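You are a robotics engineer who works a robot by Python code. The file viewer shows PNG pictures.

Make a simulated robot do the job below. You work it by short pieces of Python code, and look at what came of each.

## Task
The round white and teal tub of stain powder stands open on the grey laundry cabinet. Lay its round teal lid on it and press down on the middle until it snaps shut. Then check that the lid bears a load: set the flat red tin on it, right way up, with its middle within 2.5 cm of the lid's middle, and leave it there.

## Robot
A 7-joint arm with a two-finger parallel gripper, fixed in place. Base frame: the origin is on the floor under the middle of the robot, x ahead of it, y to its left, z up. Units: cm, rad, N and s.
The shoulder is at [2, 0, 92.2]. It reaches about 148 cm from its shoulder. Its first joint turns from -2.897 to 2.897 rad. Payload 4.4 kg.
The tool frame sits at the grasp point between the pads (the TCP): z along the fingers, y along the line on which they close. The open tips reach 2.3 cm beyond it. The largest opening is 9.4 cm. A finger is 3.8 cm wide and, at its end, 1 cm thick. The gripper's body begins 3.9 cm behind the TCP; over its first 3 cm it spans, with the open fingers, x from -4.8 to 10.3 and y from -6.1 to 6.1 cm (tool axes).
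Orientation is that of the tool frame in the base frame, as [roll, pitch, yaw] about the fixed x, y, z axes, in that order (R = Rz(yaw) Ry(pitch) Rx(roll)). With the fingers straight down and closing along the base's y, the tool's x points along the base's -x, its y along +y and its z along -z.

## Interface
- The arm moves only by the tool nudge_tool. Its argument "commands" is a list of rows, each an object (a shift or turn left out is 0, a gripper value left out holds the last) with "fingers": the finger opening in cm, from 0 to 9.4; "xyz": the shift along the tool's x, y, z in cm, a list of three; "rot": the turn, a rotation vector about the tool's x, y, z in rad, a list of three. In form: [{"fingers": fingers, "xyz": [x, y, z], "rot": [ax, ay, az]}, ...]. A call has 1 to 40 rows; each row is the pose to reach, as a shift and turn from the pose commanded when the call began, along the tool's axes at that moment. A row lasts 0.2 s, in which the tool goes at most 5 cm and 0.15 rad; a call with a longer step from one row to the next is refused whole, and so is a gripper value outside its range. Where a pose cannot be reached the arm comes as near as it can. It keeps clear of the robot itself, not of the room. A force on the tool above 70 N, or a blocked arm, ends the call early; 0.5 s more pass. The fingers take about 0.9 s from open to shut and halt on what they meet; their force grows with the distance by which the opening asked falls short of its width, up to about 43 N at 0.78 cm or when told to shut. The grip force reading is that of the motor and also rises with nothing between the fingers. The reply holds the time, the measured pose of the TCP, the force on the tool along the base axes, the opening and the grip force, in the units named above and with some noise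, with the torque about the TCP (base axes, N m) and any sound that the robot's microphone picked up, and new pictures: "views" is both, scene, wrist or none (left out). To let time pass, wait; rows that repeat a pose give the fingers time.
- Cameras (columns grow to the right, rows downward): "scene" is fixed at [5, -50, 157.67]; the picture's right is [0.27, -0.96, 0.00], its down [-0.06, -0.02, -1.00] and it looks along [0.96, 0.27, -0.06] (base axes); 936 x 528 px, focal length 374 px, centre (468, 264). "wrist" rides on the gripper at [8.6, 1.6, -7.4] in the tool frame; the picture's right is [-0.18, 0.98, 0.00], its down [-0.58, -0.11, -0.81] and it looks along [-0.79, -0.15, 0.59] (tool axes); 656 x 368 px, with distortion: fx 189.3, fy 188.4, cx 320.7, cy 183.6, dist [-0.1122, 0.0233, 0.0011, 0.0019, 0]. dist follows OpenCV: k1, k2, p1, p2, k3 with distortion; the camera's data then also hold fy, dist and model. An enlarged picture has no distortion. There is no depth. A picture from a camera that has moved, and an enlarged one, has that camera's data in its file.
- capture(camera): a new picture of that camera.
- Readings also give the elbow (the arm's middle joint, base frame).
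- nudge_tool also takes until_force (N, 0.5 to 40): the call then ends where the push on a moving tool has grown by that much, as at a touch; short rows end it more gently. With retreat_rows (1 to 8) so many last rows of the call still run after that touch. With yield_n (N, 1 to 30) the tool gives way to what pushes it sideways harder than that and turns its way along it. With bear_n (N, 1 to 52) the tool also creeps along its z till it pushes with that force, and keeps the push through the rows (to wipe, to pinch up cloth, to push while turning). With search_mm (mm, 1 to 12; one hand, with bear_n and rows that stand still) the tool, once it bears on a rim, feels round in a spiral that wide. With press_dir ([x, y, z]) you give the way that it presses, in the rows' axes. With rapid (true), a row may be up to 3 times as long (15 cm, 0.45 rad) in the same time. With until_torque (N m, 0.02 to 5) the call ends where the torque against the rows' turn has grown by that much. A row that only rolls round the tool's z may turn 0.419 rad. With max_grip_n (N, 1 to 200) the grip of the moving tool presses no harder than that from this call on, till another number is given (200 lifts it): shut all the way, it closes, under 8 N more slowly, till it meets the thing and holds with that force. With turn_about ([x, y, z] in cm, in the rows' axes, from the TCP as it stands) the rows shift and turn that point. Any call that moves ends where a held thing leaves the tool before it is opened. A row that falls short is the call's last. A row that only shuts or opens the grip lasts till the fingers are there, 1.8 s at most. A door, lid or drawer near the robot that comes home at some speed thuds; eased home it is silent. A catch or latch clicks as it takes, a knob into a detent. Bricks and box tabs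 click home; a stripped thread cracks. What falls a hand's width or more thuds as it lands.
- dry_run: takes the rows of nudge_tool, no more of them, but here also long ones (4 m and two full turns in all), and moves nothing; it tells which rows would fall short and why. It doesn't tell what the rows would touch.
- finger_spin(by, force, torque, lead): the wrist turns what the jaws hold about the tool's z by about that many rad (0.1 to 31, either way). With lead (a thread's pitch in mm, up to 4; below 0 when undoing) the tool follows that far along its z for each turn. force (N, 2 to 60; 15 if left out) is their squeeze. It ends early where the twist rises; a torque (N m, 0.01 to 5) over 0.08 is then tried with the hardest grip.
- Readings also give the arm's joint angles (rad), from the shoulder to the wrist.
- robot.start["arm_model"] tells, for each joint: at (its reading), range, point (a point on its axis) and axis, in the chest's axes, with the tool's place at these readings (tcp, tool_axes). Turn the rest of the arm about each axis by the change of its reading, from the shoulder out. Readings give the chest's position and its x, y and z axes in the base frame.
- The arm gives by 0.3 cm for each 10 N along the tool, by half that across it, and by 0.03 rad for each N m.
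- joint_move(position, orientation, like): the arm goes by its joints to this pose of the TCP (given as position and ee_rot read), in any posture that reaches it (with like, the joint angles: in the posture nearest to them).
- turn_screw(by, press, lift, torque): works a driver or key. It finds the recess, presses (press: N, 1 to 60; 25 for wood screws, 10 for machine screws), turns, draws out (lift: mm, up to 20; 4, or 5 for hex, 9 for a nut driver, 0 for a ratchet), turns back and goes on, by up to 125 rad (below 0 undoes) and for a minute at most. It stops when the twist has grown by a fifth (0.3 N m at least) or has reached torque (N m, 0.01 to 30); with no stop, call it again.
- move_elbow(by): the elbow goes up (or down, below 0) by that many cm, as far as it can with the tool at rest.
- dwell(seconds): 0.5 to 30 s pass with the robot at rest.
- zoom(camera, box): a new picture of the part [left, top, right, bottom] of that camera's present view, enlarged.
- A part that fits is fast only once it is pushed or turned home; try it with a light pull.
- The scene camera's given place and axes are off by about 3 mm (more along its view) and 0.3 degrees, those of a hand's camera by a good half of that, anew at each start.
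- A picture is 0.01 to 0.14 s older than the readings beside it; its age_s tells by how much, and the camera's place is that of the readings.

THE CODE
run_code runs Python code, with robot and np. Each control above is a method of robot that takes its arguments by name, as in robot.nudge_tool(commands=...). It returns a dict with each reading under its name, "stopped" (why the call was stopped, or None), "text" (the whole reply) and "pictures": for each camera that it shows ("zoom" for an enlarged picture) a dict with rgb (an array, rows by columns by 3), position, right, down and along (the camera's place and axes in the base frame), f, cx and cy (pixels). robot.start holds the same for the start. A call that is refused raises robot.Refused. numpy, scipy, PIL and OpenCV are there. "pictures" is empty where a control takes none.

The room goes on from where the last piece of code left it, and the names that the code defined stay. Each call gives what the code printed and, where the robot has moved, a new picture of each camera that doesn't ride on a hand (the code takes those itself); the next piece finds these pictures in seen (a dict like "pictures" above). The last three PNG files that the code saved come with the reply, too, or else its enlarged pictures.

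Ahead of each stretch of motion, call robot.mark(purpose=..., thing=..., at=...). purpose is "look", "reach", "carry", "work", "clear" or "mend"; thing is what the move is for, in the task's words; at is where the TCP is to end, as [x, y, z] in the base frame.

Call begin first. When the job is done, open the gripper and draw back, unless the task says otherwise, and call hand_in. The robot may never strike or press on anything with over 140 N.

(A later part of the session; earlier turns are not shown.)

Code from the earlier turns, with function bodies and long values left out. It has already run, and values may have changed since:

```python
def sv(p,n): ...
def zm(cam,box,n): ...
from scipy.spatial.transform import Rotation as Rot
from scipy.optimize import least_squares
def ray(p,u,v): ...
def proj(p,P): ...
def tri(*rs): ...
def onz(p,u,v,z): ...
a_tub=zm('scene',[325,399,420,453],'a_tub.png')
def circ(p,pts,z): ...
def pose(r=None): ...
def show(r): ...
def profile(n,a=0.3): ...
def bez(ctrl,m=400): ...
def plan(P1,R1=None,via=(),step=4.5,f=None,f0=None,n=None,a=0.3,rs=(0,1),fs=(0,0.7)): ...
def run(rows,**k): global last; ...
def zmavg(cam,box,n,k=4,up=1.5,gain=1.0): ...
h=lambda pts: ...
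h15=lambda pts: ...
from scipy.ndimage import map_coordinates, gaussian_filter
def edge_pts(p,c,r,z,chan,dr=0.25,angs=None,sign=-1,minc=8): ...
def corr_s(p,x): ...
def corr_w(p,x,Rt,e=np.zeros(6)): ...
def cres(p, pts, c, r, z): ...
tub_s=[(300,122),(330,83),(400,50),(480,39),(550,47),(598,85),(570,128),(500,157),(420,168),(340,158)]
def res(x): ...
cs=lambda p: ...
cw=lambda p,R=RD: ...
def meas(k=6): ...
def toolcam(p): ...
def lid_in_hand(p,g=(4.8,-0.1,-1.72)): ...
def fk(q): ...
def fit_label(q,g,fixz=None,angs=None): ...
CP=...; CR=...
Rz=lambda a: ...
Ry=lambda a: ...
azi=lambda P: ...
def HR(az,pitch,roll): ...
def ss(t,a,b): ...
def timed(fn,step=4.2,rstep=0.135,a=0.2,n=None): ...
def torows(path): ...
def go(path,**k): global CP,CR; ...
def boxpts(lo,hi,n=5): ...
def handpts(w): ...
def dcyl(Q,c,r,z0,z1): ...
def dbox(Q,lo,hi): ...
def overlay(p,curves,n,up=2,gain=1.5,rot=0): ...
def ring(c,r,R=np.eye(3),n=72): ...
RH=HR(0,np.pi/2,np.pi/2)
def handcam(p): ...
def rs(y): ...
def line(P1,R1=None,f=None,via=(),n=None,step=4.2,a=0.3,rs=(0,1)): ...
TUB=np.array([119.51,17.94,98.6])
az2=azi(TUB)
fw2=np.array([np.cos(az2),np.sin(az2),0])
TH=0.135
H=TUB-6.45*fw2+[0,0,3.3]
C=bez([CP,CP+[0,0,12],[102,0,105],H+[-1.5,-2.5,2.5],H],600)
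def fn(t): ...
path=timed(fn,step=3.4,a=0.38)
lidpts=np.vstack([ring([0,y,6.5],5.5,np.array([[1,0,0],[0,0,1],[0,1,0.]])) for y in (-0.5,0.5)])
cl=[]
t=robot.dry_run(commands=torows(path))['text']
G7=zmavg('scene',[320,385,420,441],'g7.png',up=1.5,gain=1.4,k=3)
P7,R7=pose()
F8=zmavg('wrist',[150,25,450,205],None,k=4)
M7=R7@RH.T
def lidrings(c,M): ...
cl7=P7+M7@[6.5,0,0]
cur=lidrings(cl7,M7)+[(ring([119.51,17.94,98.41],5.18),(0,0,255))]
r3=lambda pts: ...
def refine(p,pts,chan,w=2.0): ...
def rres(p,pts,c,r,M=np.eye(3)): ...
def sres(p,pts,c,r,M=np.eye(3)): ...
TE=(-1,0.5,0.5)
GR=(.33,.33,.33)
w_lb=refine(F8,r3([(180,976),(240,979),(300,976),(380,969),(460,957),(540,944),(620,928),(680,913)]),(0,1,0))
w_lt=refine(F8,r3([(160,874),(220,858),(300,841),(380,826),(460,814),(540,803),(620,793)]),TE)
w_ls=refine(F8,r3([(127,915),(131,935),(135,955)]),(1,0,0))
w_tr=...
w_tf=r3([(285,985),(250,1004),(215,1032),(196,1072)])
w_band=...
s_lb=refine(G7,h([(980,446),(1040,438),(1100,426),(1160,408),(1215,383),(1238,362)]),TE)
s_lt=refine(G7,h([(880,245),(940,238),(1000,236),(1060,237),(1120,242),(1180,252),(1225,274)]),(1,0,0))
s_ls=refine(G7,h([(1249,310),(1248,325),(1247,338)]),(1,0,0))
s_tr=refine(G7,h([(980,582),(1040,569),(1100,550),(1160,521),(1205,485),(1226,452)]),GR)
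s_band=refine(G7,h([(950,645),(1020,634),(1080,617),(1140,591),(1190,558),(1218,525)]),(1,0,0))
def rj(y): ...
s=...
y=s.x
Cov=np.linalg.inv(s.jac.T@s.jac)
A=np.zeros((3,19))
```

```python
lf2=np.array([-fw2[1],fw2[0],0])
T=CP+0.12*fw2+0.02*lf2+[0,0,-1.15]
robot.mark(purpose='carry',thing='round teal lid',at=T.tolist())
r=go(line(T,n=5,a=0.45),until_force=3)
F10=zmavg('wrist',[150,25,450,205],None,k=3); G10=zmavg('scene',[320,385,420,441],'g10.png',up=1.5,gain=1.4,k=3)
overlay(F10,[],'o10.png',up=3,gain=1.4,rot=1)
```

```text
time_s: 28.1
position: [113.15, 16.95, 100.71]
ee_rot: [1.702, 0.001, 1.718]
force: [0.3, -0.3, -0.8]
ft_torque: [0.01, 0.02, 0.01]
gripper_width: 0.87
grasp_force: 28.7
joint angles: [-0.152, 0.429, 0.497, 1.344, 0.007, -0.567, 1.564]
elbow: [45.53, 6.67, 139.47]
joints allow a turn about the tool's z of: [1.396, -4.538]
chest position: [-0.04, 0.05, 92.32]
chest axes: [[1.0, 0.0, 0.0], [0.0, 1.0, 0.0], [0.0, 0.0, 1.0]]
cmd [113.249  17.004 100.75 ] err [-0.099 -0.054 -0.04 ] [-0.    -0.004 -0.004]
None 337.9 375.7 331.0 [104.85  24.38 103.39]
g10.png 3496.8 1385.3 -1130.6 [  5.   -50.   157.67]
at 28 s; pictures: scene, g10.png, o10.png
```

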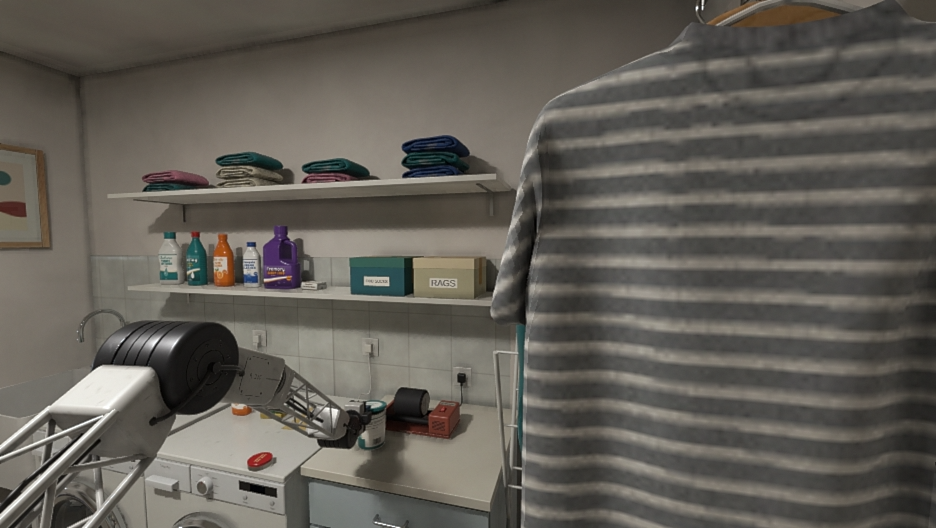

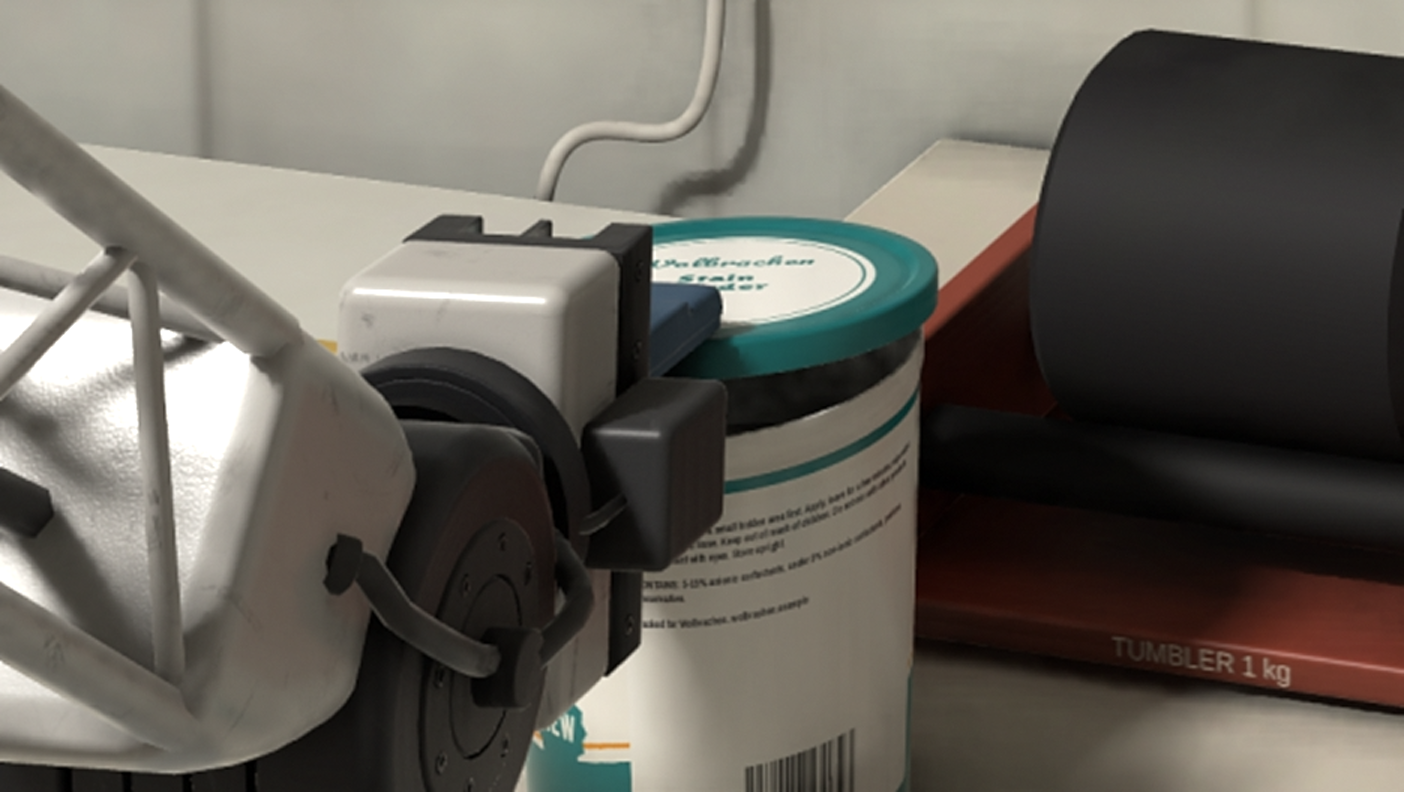

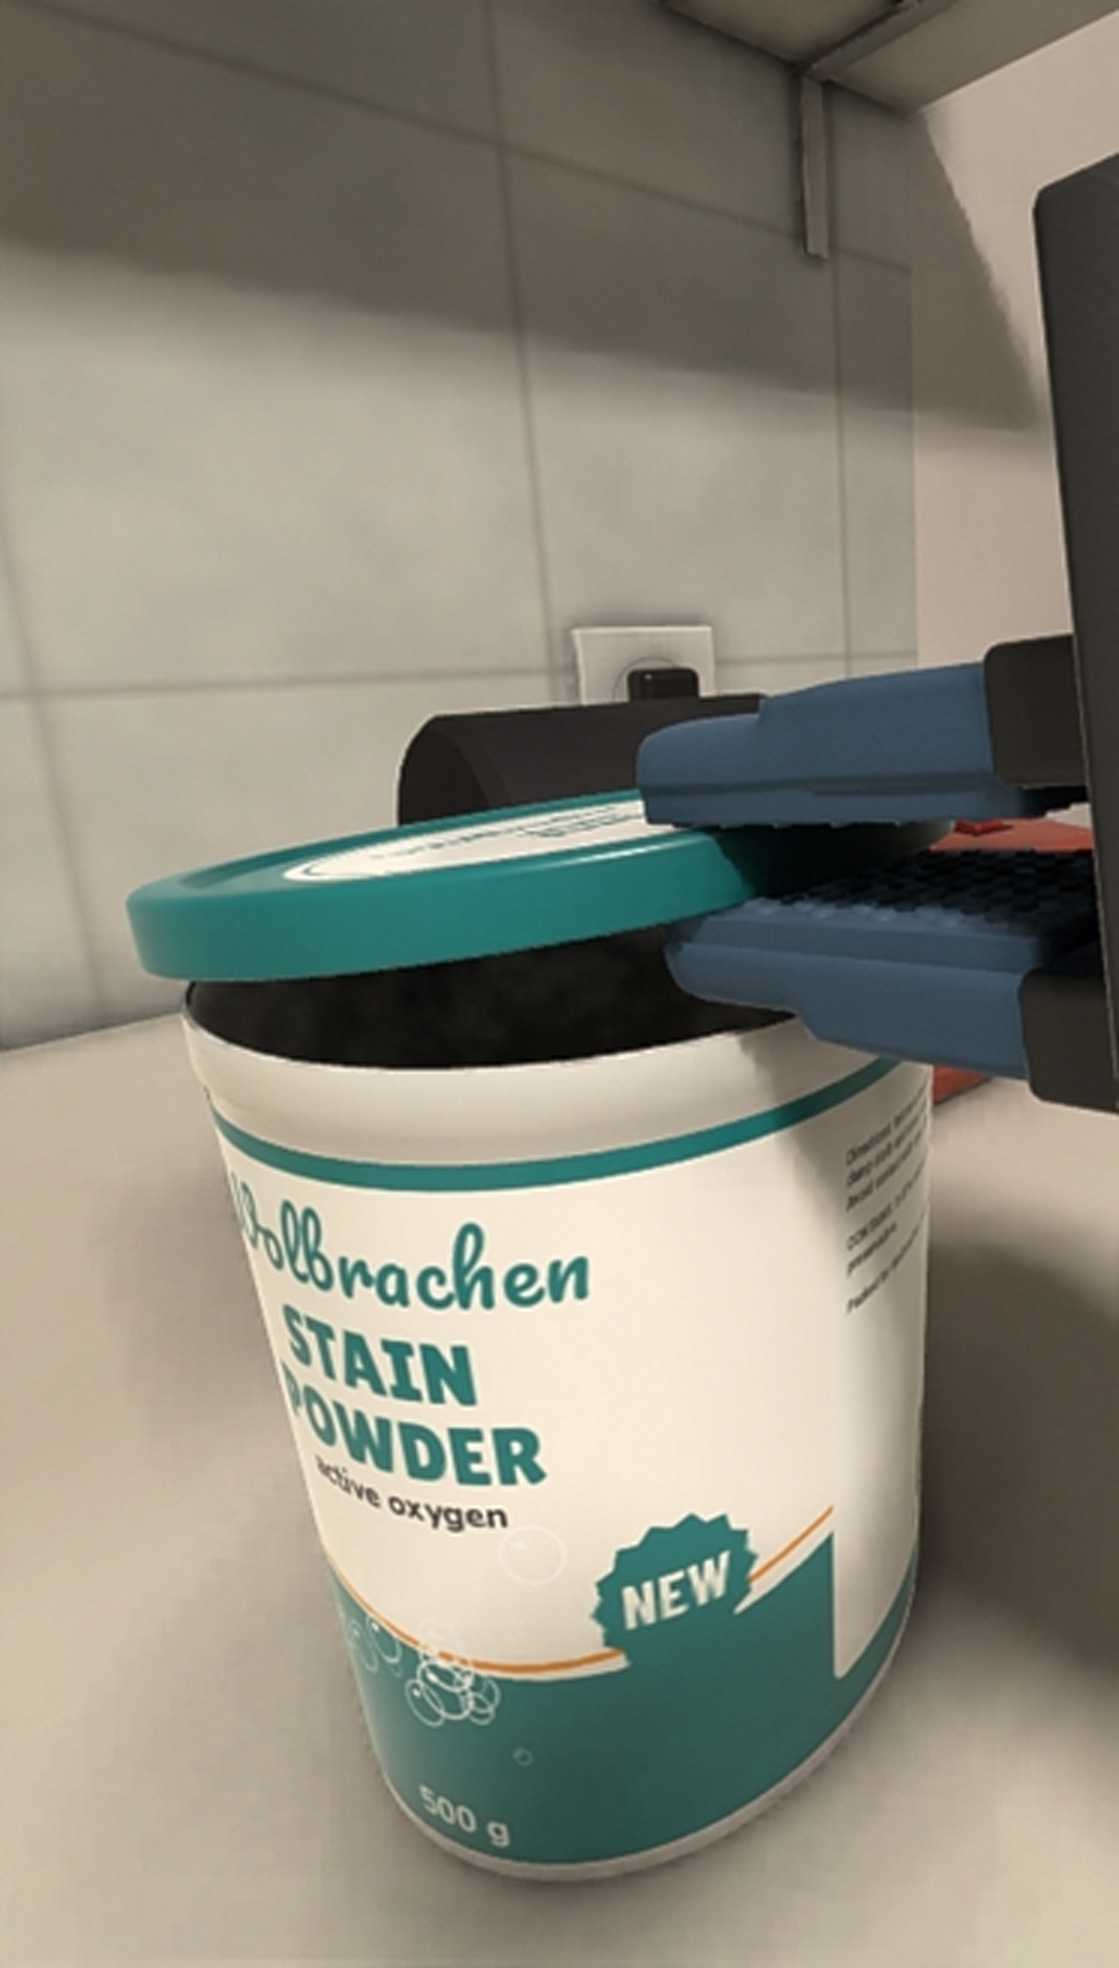

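```python
Y7=y.copy(); P10,R10=pose()
w_tr2=refine(F10,r3([(215,1034),(260,1052),(330,1065),(410,1069),(490,1067),(570,1060),(650,1049),(730,1034)]),GR)
w_band2=refine(F10,r3([(235,1133),(290,1153),(370,1165),(450,1167),(550,1160),(650,1144),(750,1119),(830,1090),(880,1064)]),(1,0,0))
w_tf2=r3([(188,985),(183,1003)])
s_lb2=refine(G10,h15([(735,378),(780,372),(825,362),(870,349),(910,331),(930,315)]),TE)
s_lt2=refine(G10,h15([(660,223),(705,218),(750,216),(795,217),(840,221),(885,229),(920,246)]),(1,0,0))
s_ls2=refine(G10,h15([(939,275),(938,286),(938,296)]),(1,0,0))
def rj2(yy):
    y=yy[:19]; d=yy[19:25]
    e=y[:6]; cl=y[6:9]; Ml=Rot.from_rotvec(M7@[y[9],y[10],0]).as_matrix()@M7; ct=y[11:14]; rl,hl,rt,rb,hb=y[14:19]
    qw=corr_s(cw(F8,R7),e); Rd=Rot.from_rotvec(d[3:]).as_matrix(); mv=lambda X:P7+d[:3]+Rd@(X-P7)
    q2=corr_s(qw,np.r_[mv(qw['position'])-qw['position'],d[3:]]); cl2=mv(cl); M2=Rd@Ml; n=M2[:,2]; qs=cs(G10)
    far=[]
    for a,b in (((578,647),(573,628)),((712,644),(710,626)),((826,274),(826,257)),((833,1568),(832,1507)),((837,1732),(836,1680)),((530,1815),(523,1756))):
        o,dd=ray(qw,*r3([a])[0])
        if a[1]<1000: X=o+dd*(160-o[0])/dd[0]
        else:
            w=o[:2]-ct[:2]; A_=dd[:2]@dd[:2]; B_=w@dd[:2]; X=o+dd*(-B_-np.sqrt(B_**2-A_*(w@w-4.8**2)))/A_
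        far+=list((proj(q2,X)[0]-r3([b])[0])/0.6)
    return np.concatenate([rj(y),far,(d[:3]-(P10-P7))/0.1,(d[3:]-Rot.from_matrix(R10@R7.T).as_rotvec())/0.002,rres(q2,w_tr2,ct,rt)/0.5,rres(q2,w_tf2,ct,rt+0.07),rres(q2,w_band2,ct-[0,0,hb],rb)/0.5,
        rres(qs,s_lb2,cl2-n*hl/2,rl,M2)/0.5,rres(qs,s_lt2,cl2+n*hl/2,rl-0.1,M2)/0.5,sres(qs,s_ls2,cl2,rl,M2)/0.5])
s=least_squares(rj2,np.r_[Y7,P10-P7,0,0,0],x_scale='jac',loss='soft_l1'); yy=s.x; print(yy, np.std(s.fun))
Cov=np.linalg.inv(s.jac.T@s.jac); A=np.zeros((3,25)); A[:,6:9]=Rz(az2).T; A[:,11:14]=-Rz(az2).T; A[:,19:22]=Rz(az2).T
print('lid - tub (fwd,left,up)',A@yy,np.sqrt(np.diag(A@Cov@A.T)))
```

```text
[  0.028   0.148  -0.113  -0.003  -0.      0.001 119.496  17.898 100.779  -0.008   0.015 119.408  17.899  98.464   5.481   0.903   5.107   5.137
   1.097   0.039  -0.002  -1.063   0.     -0.001  -0.001] 0.8498545334759612
lid - tub (fwd,left,up) [ 0.125 -0.022  1.252] [0.091 0.016 0.035]
at 28 s; pictures: none, as the robot has not moved
```

```python
T=CP+0.10*fw2
robot.mark(purpose='clear',thing='round teal lid',at=(T-3.0*fw2).tolist())
r=go([(T,CR,None),(T,CR,1.55),(T,CR,None)])
F11=zmavg('wrist',[150,25,450,205],None,k=3); G11=zmavg('scene',[320,385,420,441],'g11.png',up=1.5,gain=1.4,k=3)
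overlay(F11,[],'o11.png',up=3,gain=1.4,rot=1)
```

```text
time_s: 29.0
position: [113.19, 16.97, 100.77]
ee_rot: [1.702, 0.001, 1.718]
force: [0.5, 0.4, 0.8]
mean force: [0.54, -0.36, -0.27]
ft_torque: [-0.01, 0.02, -0.02]
gripper_width: 1.56
grasp_force: 0.1
joint angles: [-0.152, 0.431, 0.496, 1.342, 0.007, -0.565, 1.564]
elbow: [45.75, 6.55, 139.34]
joints allow a turn about the tool's z of: [1.396, -4.538]
chest position: [-0.04, 0.05, 92.32]
chest axes: [[1.0, 0.0, 0.0], [0.0, 1.0, 0.0], [0.0, 0.0, 1.0]]
cmd [113.348  17.02  100.75 ] err [-0.158 -0.05   0.02 ] [-0.    -0.004 -0.004]
None 337.9 375.7 331.0 [104.88  24.43 103.24]
g11.png 3496.8 1385.3 -1130.6 [  5.   -50.   157.67]
at 29 s; pictures: scene, g11.png, o11.png
```

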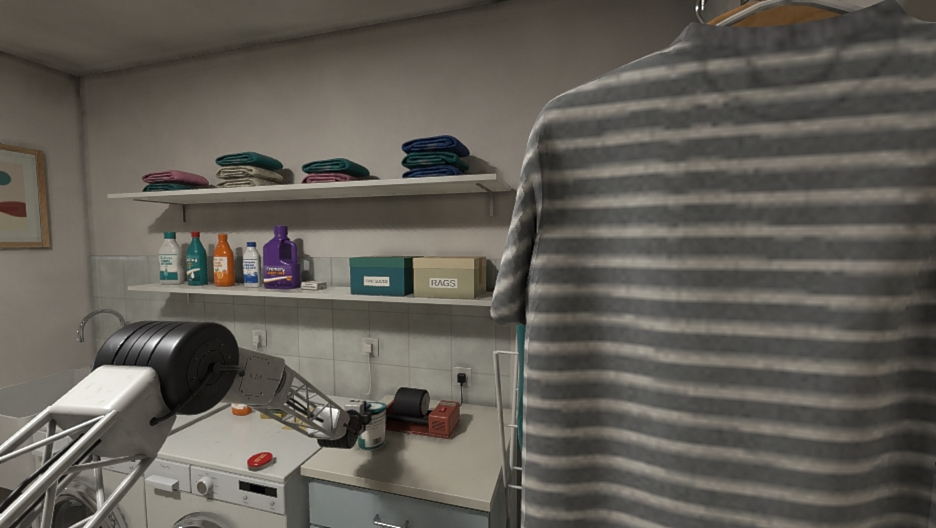

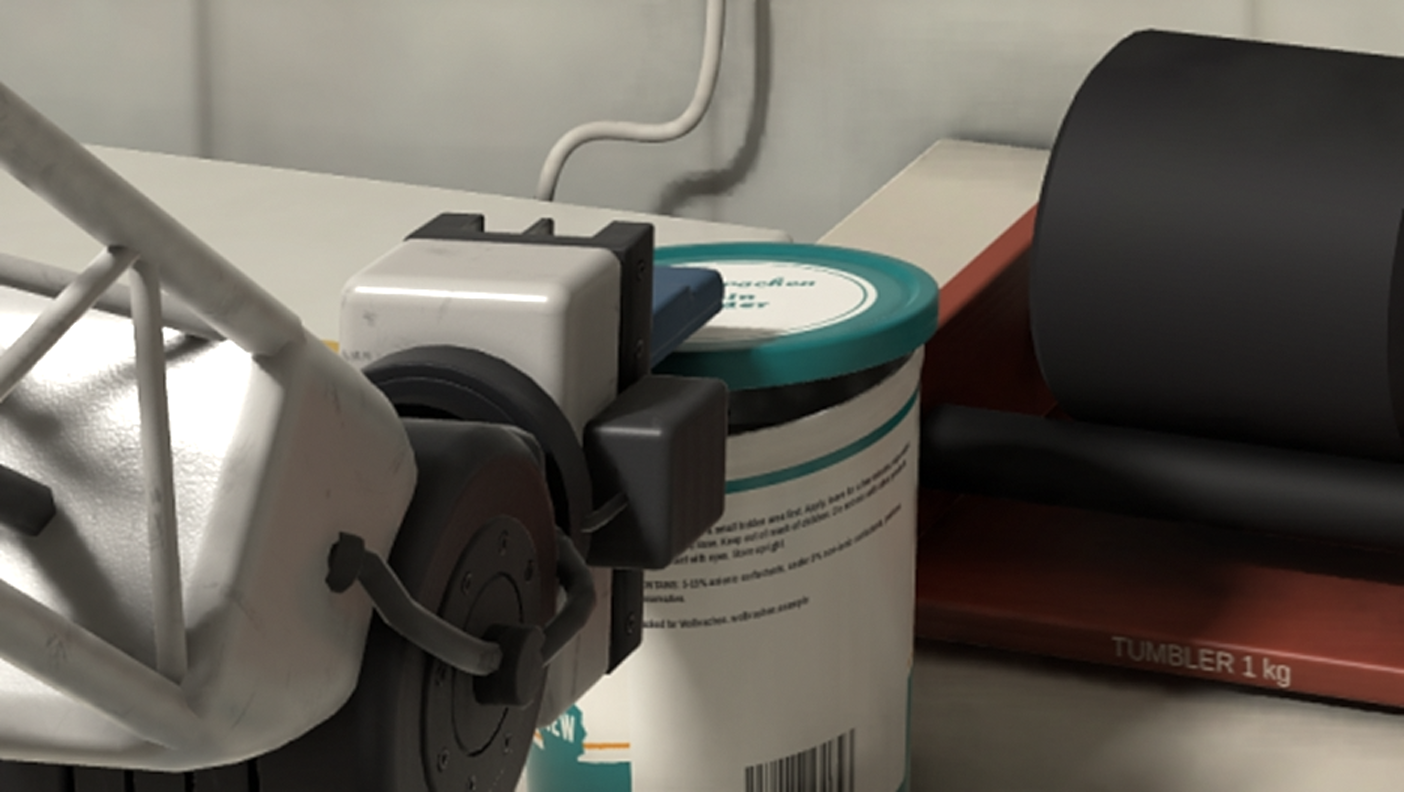

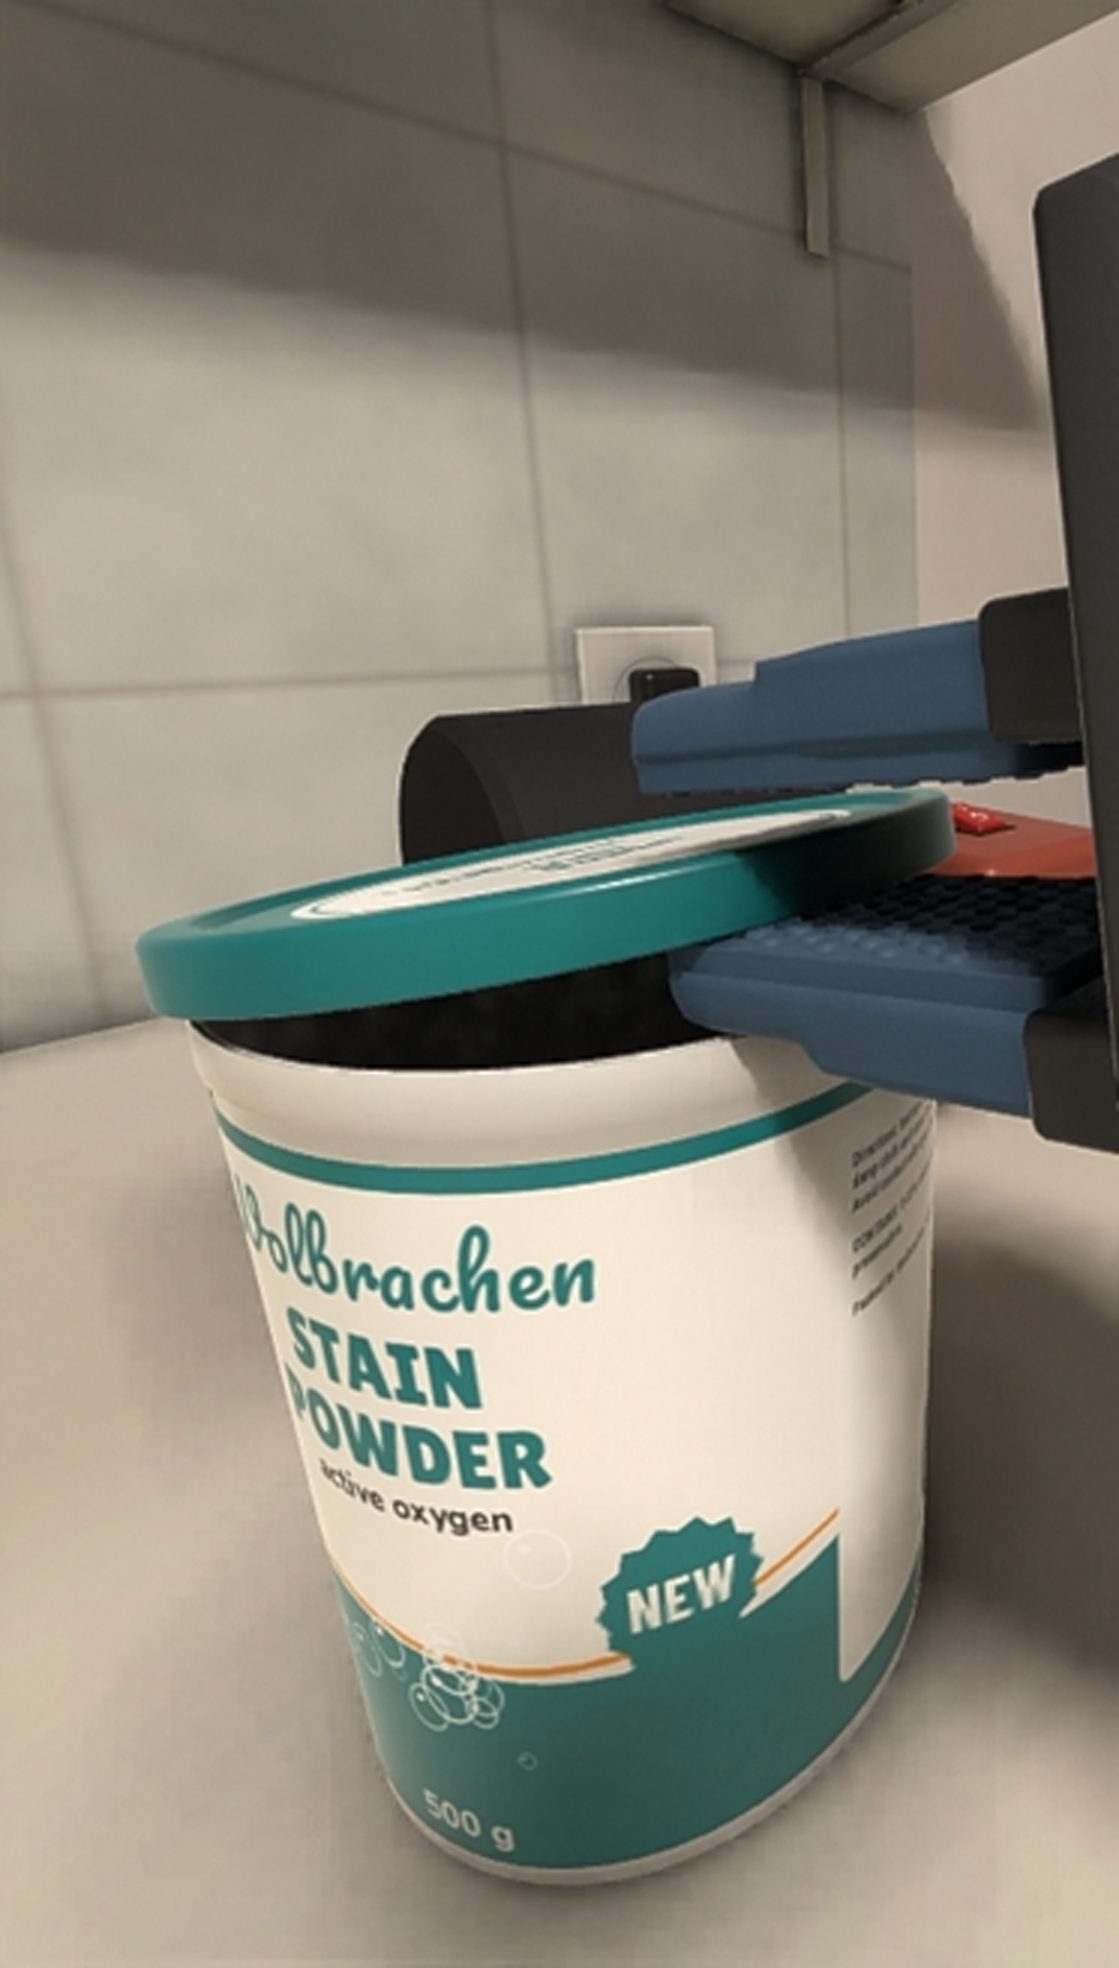

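```python
T=CP-3.0*fw2
r=go(line(T,n=10,a=0.3),until_force=3)
F12=zmavg('wrist',[150,5,450,185],None,k=3); G12=zmavg('scene',[320,385,420,441],'g12.png',up=1.5,gain=1.4,k=3)
overlay(F12,[],'o12.png',up=3,gain=1.4,rot=1)
```

```text
time_s: 31.2
position: [110.38, 16.55, 100.66]
ee_rot: [1.704, 0.001, 1.718]
force: [0.0, -0.4, -0.6]
ft_torque: [0.04, -0.01, 0.02]
gripper_width: 1.56
grasp_force: 0.1
joint angles: [-0.152, 0.384, 0.518, 1.396, 0.007, -0.593, 1.564]
elbow: [43.71, 6.24, 140.4]
joints allow a turn about the tool's z of: [1.396, -4.538]
chest position: [-0.04, 0.05, 92.32]
chest axes: [[1.0, 0.0, 0.0], [0.0, 1.0, 0.0], [0.0, 0.0, 1.0]]
cmd [110.383  16.567 100.75 ] err [-0.003 -0.017 -0.09 ] [-0.001 -0.002 -0.004]
None 334.6 374.4 370.4 [102.09  24.   103.28]
g12.png 3496.8 1385.3 -1130.6 [  5.   -50.   157.67]
at 31 s; pictures: scene, g12.png, o12.png
```

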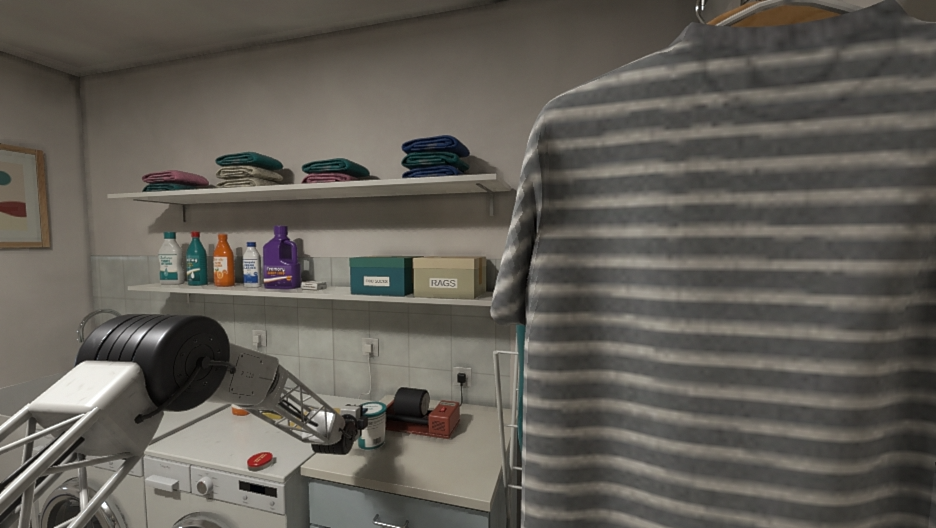

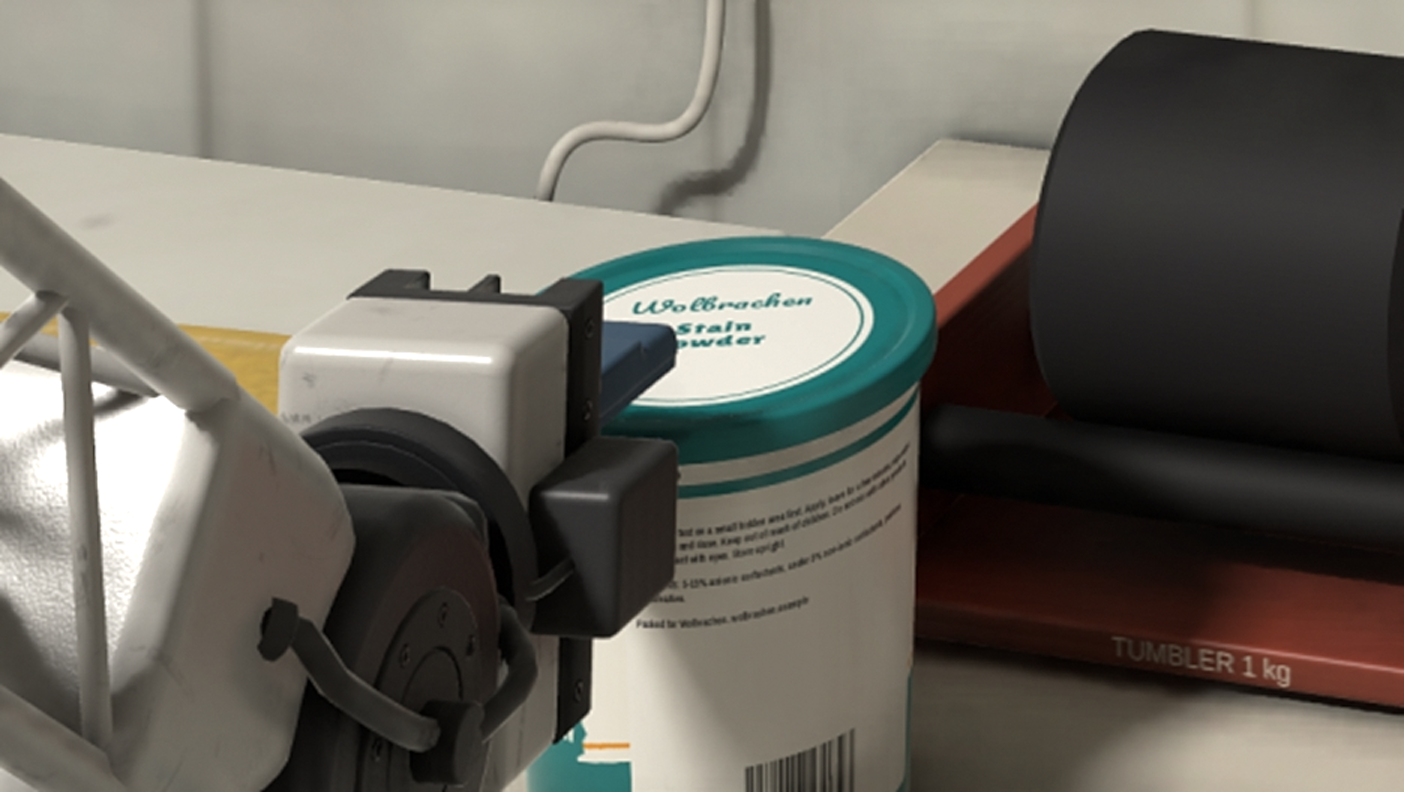

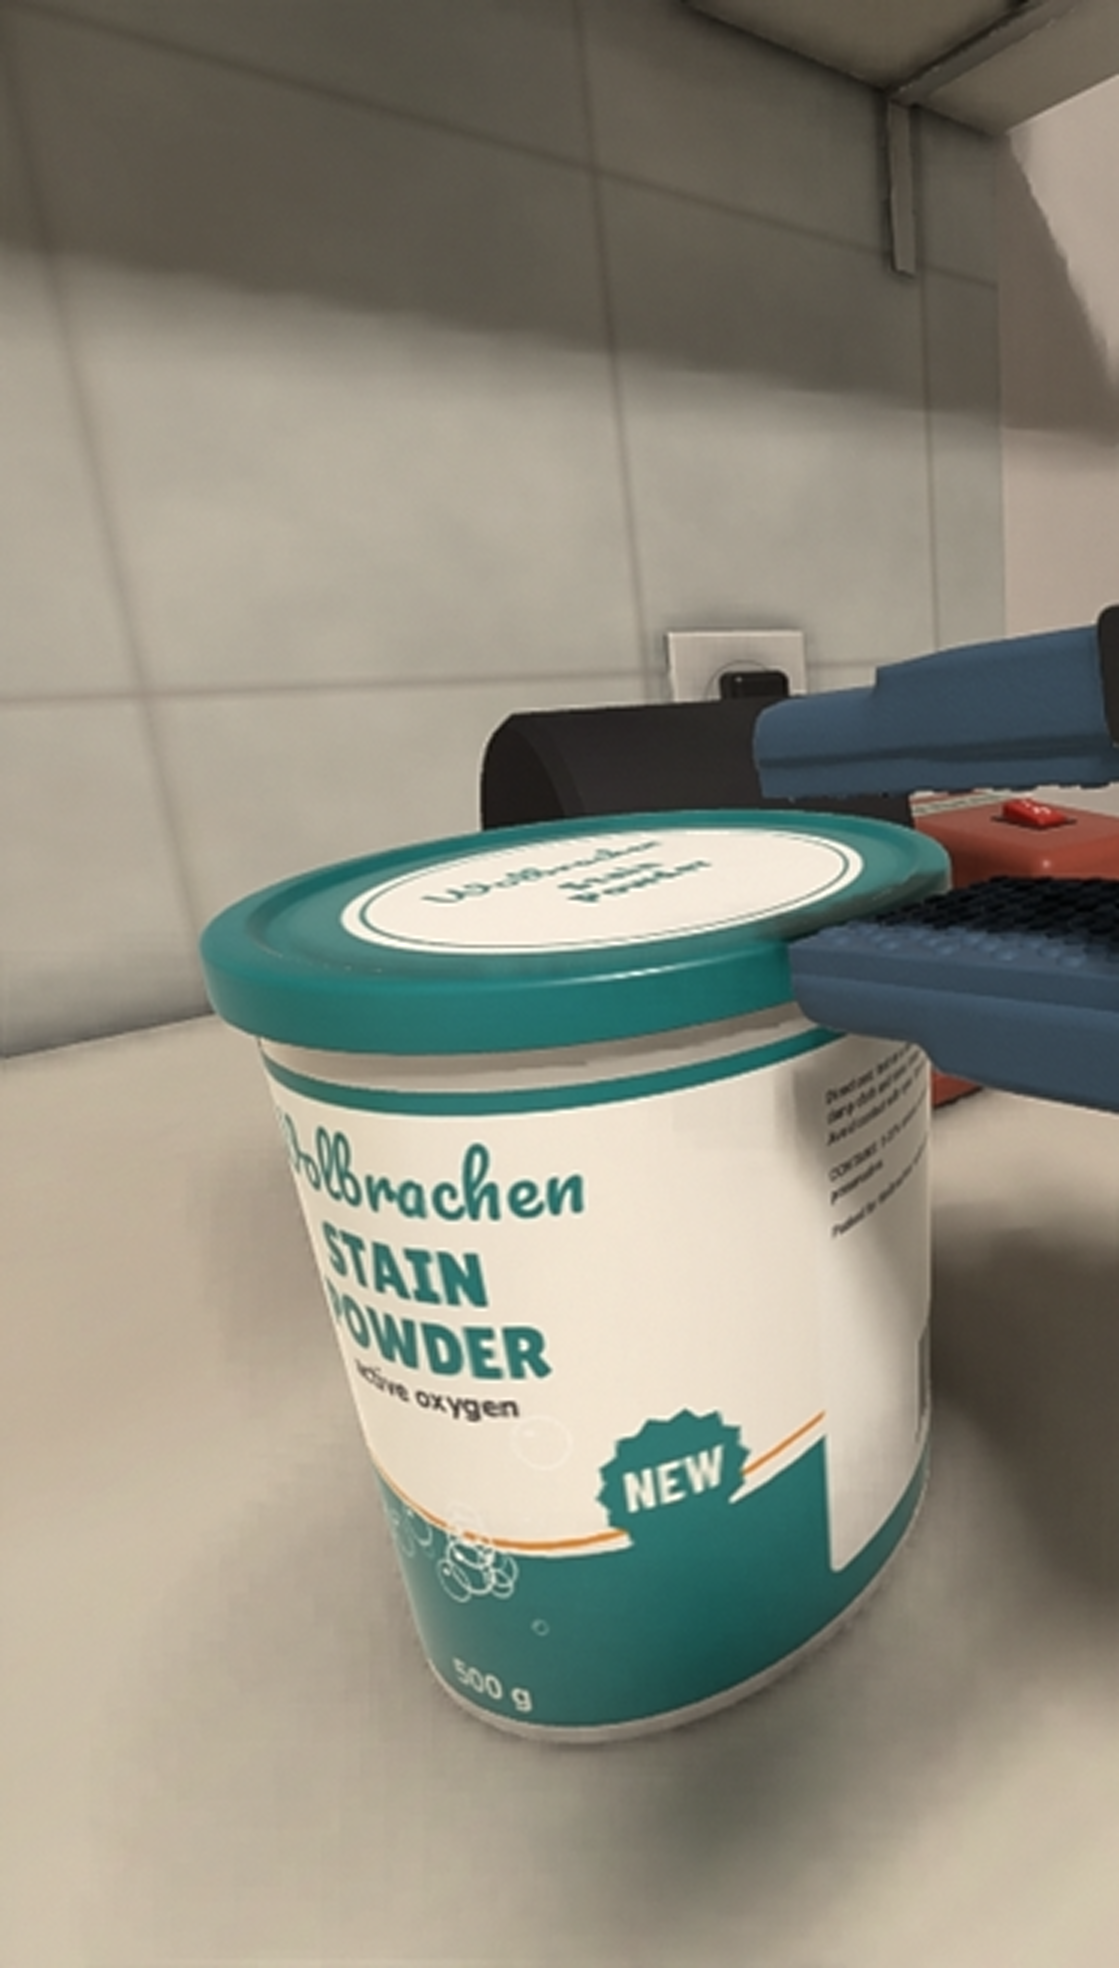

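```python
print(fit_label(cs(G12),(119.41,17.9,98.75),98.75,angs=np.radians(np.arange(-150,70,8))))
TC=np.array([119.42,17.9,102.3])
C=bez([CP,CP+[0,0,4.5],TC+[-0.8,-0.12,3.5],TC],600)
def fn(t):
    P=np.array([np.interp(t*599,np.arange(600),C[:,i]) for i in range(3)])
    return P,HR(az2,(np.pi/2-TH)*(1-ss(t,0.03,0.97)),np.pi/2),0.0
path=timed(fn,step=3.4,a=0.2); print(len(path))
cl=[dcyl(P+handpts(1.5)@R.T,TC,5.5,86,98.95) for P,R,f in path]; print(np.round(cl,2))
t=robot.dry_run(commands=torows(path))['text']; print(t)
assert 'every row' in t and min(cl)>0.9
robot.mark(purpose='reach',thing='middle of the round teal lid',at=[119.42,17.9,101.1])
r=go(path,views='wrist'); sv(r['pictures']['wrist'],'w13.png')
G13=zmavg('scene',[320,385,420,441],'g13.png',up=1.5,gain=1.4,k=3)
```

```text
(array([119.477,  17.916,  98.75 ]), 0.2, 28)
15
[1.57 1.75 2.05 2.26 2.42 2.56 2.65 2.72 2.75 2.76 2.7  2.54 2.13 1.32 1.05]
every row is in reach
time_s: 34.6
position: [119.44, 17.91, 102.09]
ee_rot: [-3.138, 0.002, 1.722]
force: [-0.2, 1.6, -0.4]
ft_torque: [0.0, 0.02, 0.02]
gripper_width: 0.0
grasp_force: 0.3
joint angles: [-0.152, 0.887, 0.082, 0.82, -0.002, 1.353, 1.571]
elbow: [58.42, 8.67, 128.34]
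joints allow a turn about the tool's z of: [1.396, -4.538]
chest position: [-0.04, 0.05, 92.32]
chest axes: [[1.0, 0.0, 0.0], [0.0, 1.0, 0.0], [0.0, 0.0, 1.0]]
cmd [119.42  17.9  102.3 ] err [ 0.02  0.01 -0.21] [-0.003  0.003 -0.   ]
g13.png 3496.8 1385.3 -1130.6 [  5.   -50.   157.67]
at 35 s; pictures: scene, w13.png, g13.png
```

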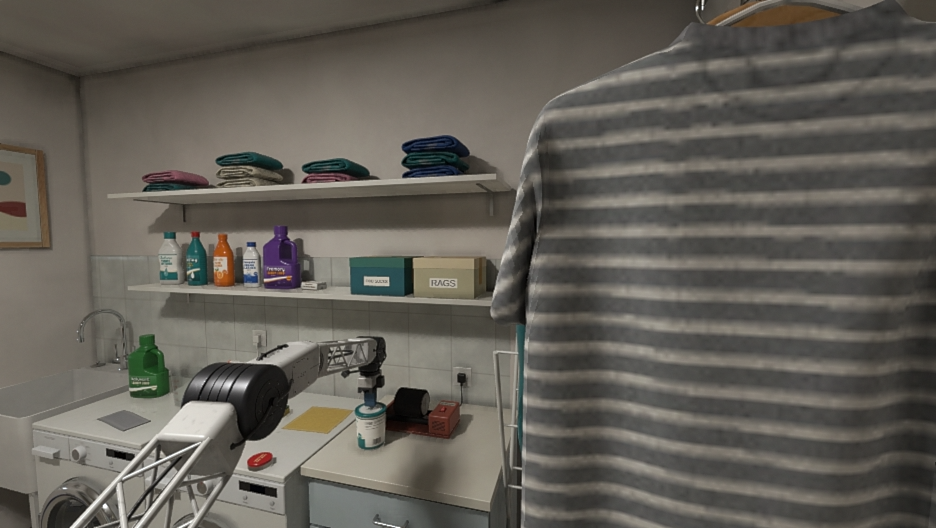

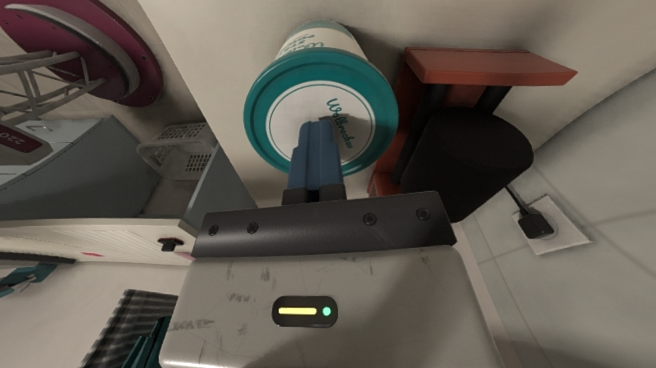

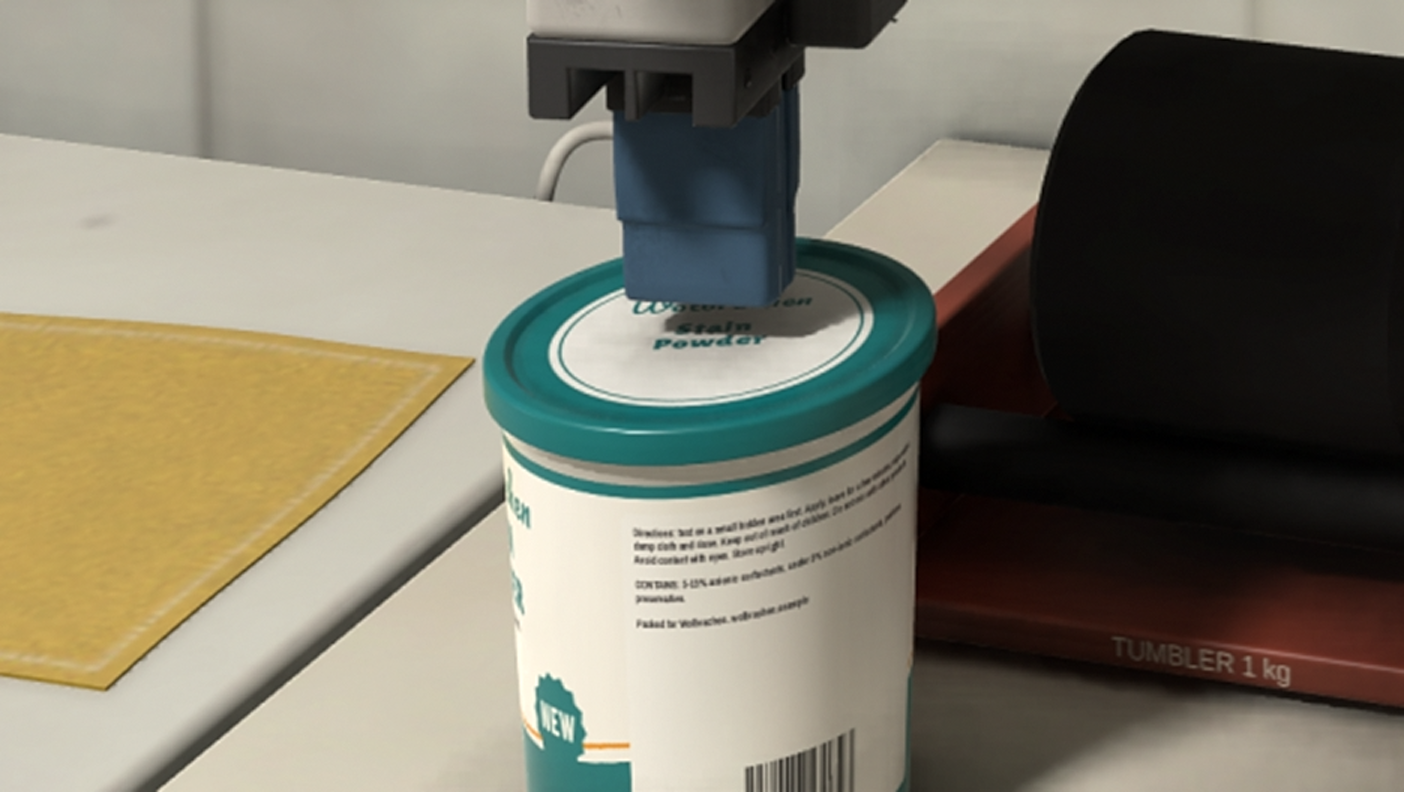

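```python
F13=zmavg('wrist',[180,10,460,185],None,k=3)
T=np.array([119.42,17.9,100.1])
robot.mark(purpose='work',thing='middle of the round teal lid',at=[119.42,17.9,100.9])
r=go(line(T,n=9,a=0.3)+[(T,CR,None)],until_force=38)
F14=zmavg('wrist',[180,10,460,185],'f14.png',k=2,up=2,gain=1.4)
G14=zmavg('scene',[320,385,420,441],'g14.png',up=1.5,gain=1.4,k=3)
```

```text
None 347.1 332.2 370.3 [119.77  26.66 109.7 ]
time_s: 36.8
position: [119.43, 17.88, 101.17]
ee_rot: [3.139, 0.001, 1.722]
force: [-1.7, 0.8, 19.7]
ft_torque: [0.02, 0.01, 0.0]
gripper_width: 0.0
grasp_force: 0.2
joint angles: [-0.152, 0.887, 0.091, 0.827, 0.0, 1.333, 1.571]
elbow: [58.25, 8.63, 128.43]
joints allow a turn about the tool's z of: [1.396, -4.538]
chest position: [-0.06, 0.05, 92.32]
chest axes: [[1.0, 0.0, 0.0002], [0.0, 1.0, 0.0], [-0.0002, 0.0, 1.0]]
heard: snap
cmd [119.42  17.9  100.1 ] err [ 0.01 -0.02  1.07] [-0.001 -0.003 -0.   ]
f14.png 347.1 332.2 370.3 [119.64  26.61 108.68]
g14.png 3496.8 1385.3 -1130.6 [  5.   -50.   157.67]
at 37 s; pictures: scene, f14.png, g14.png
```

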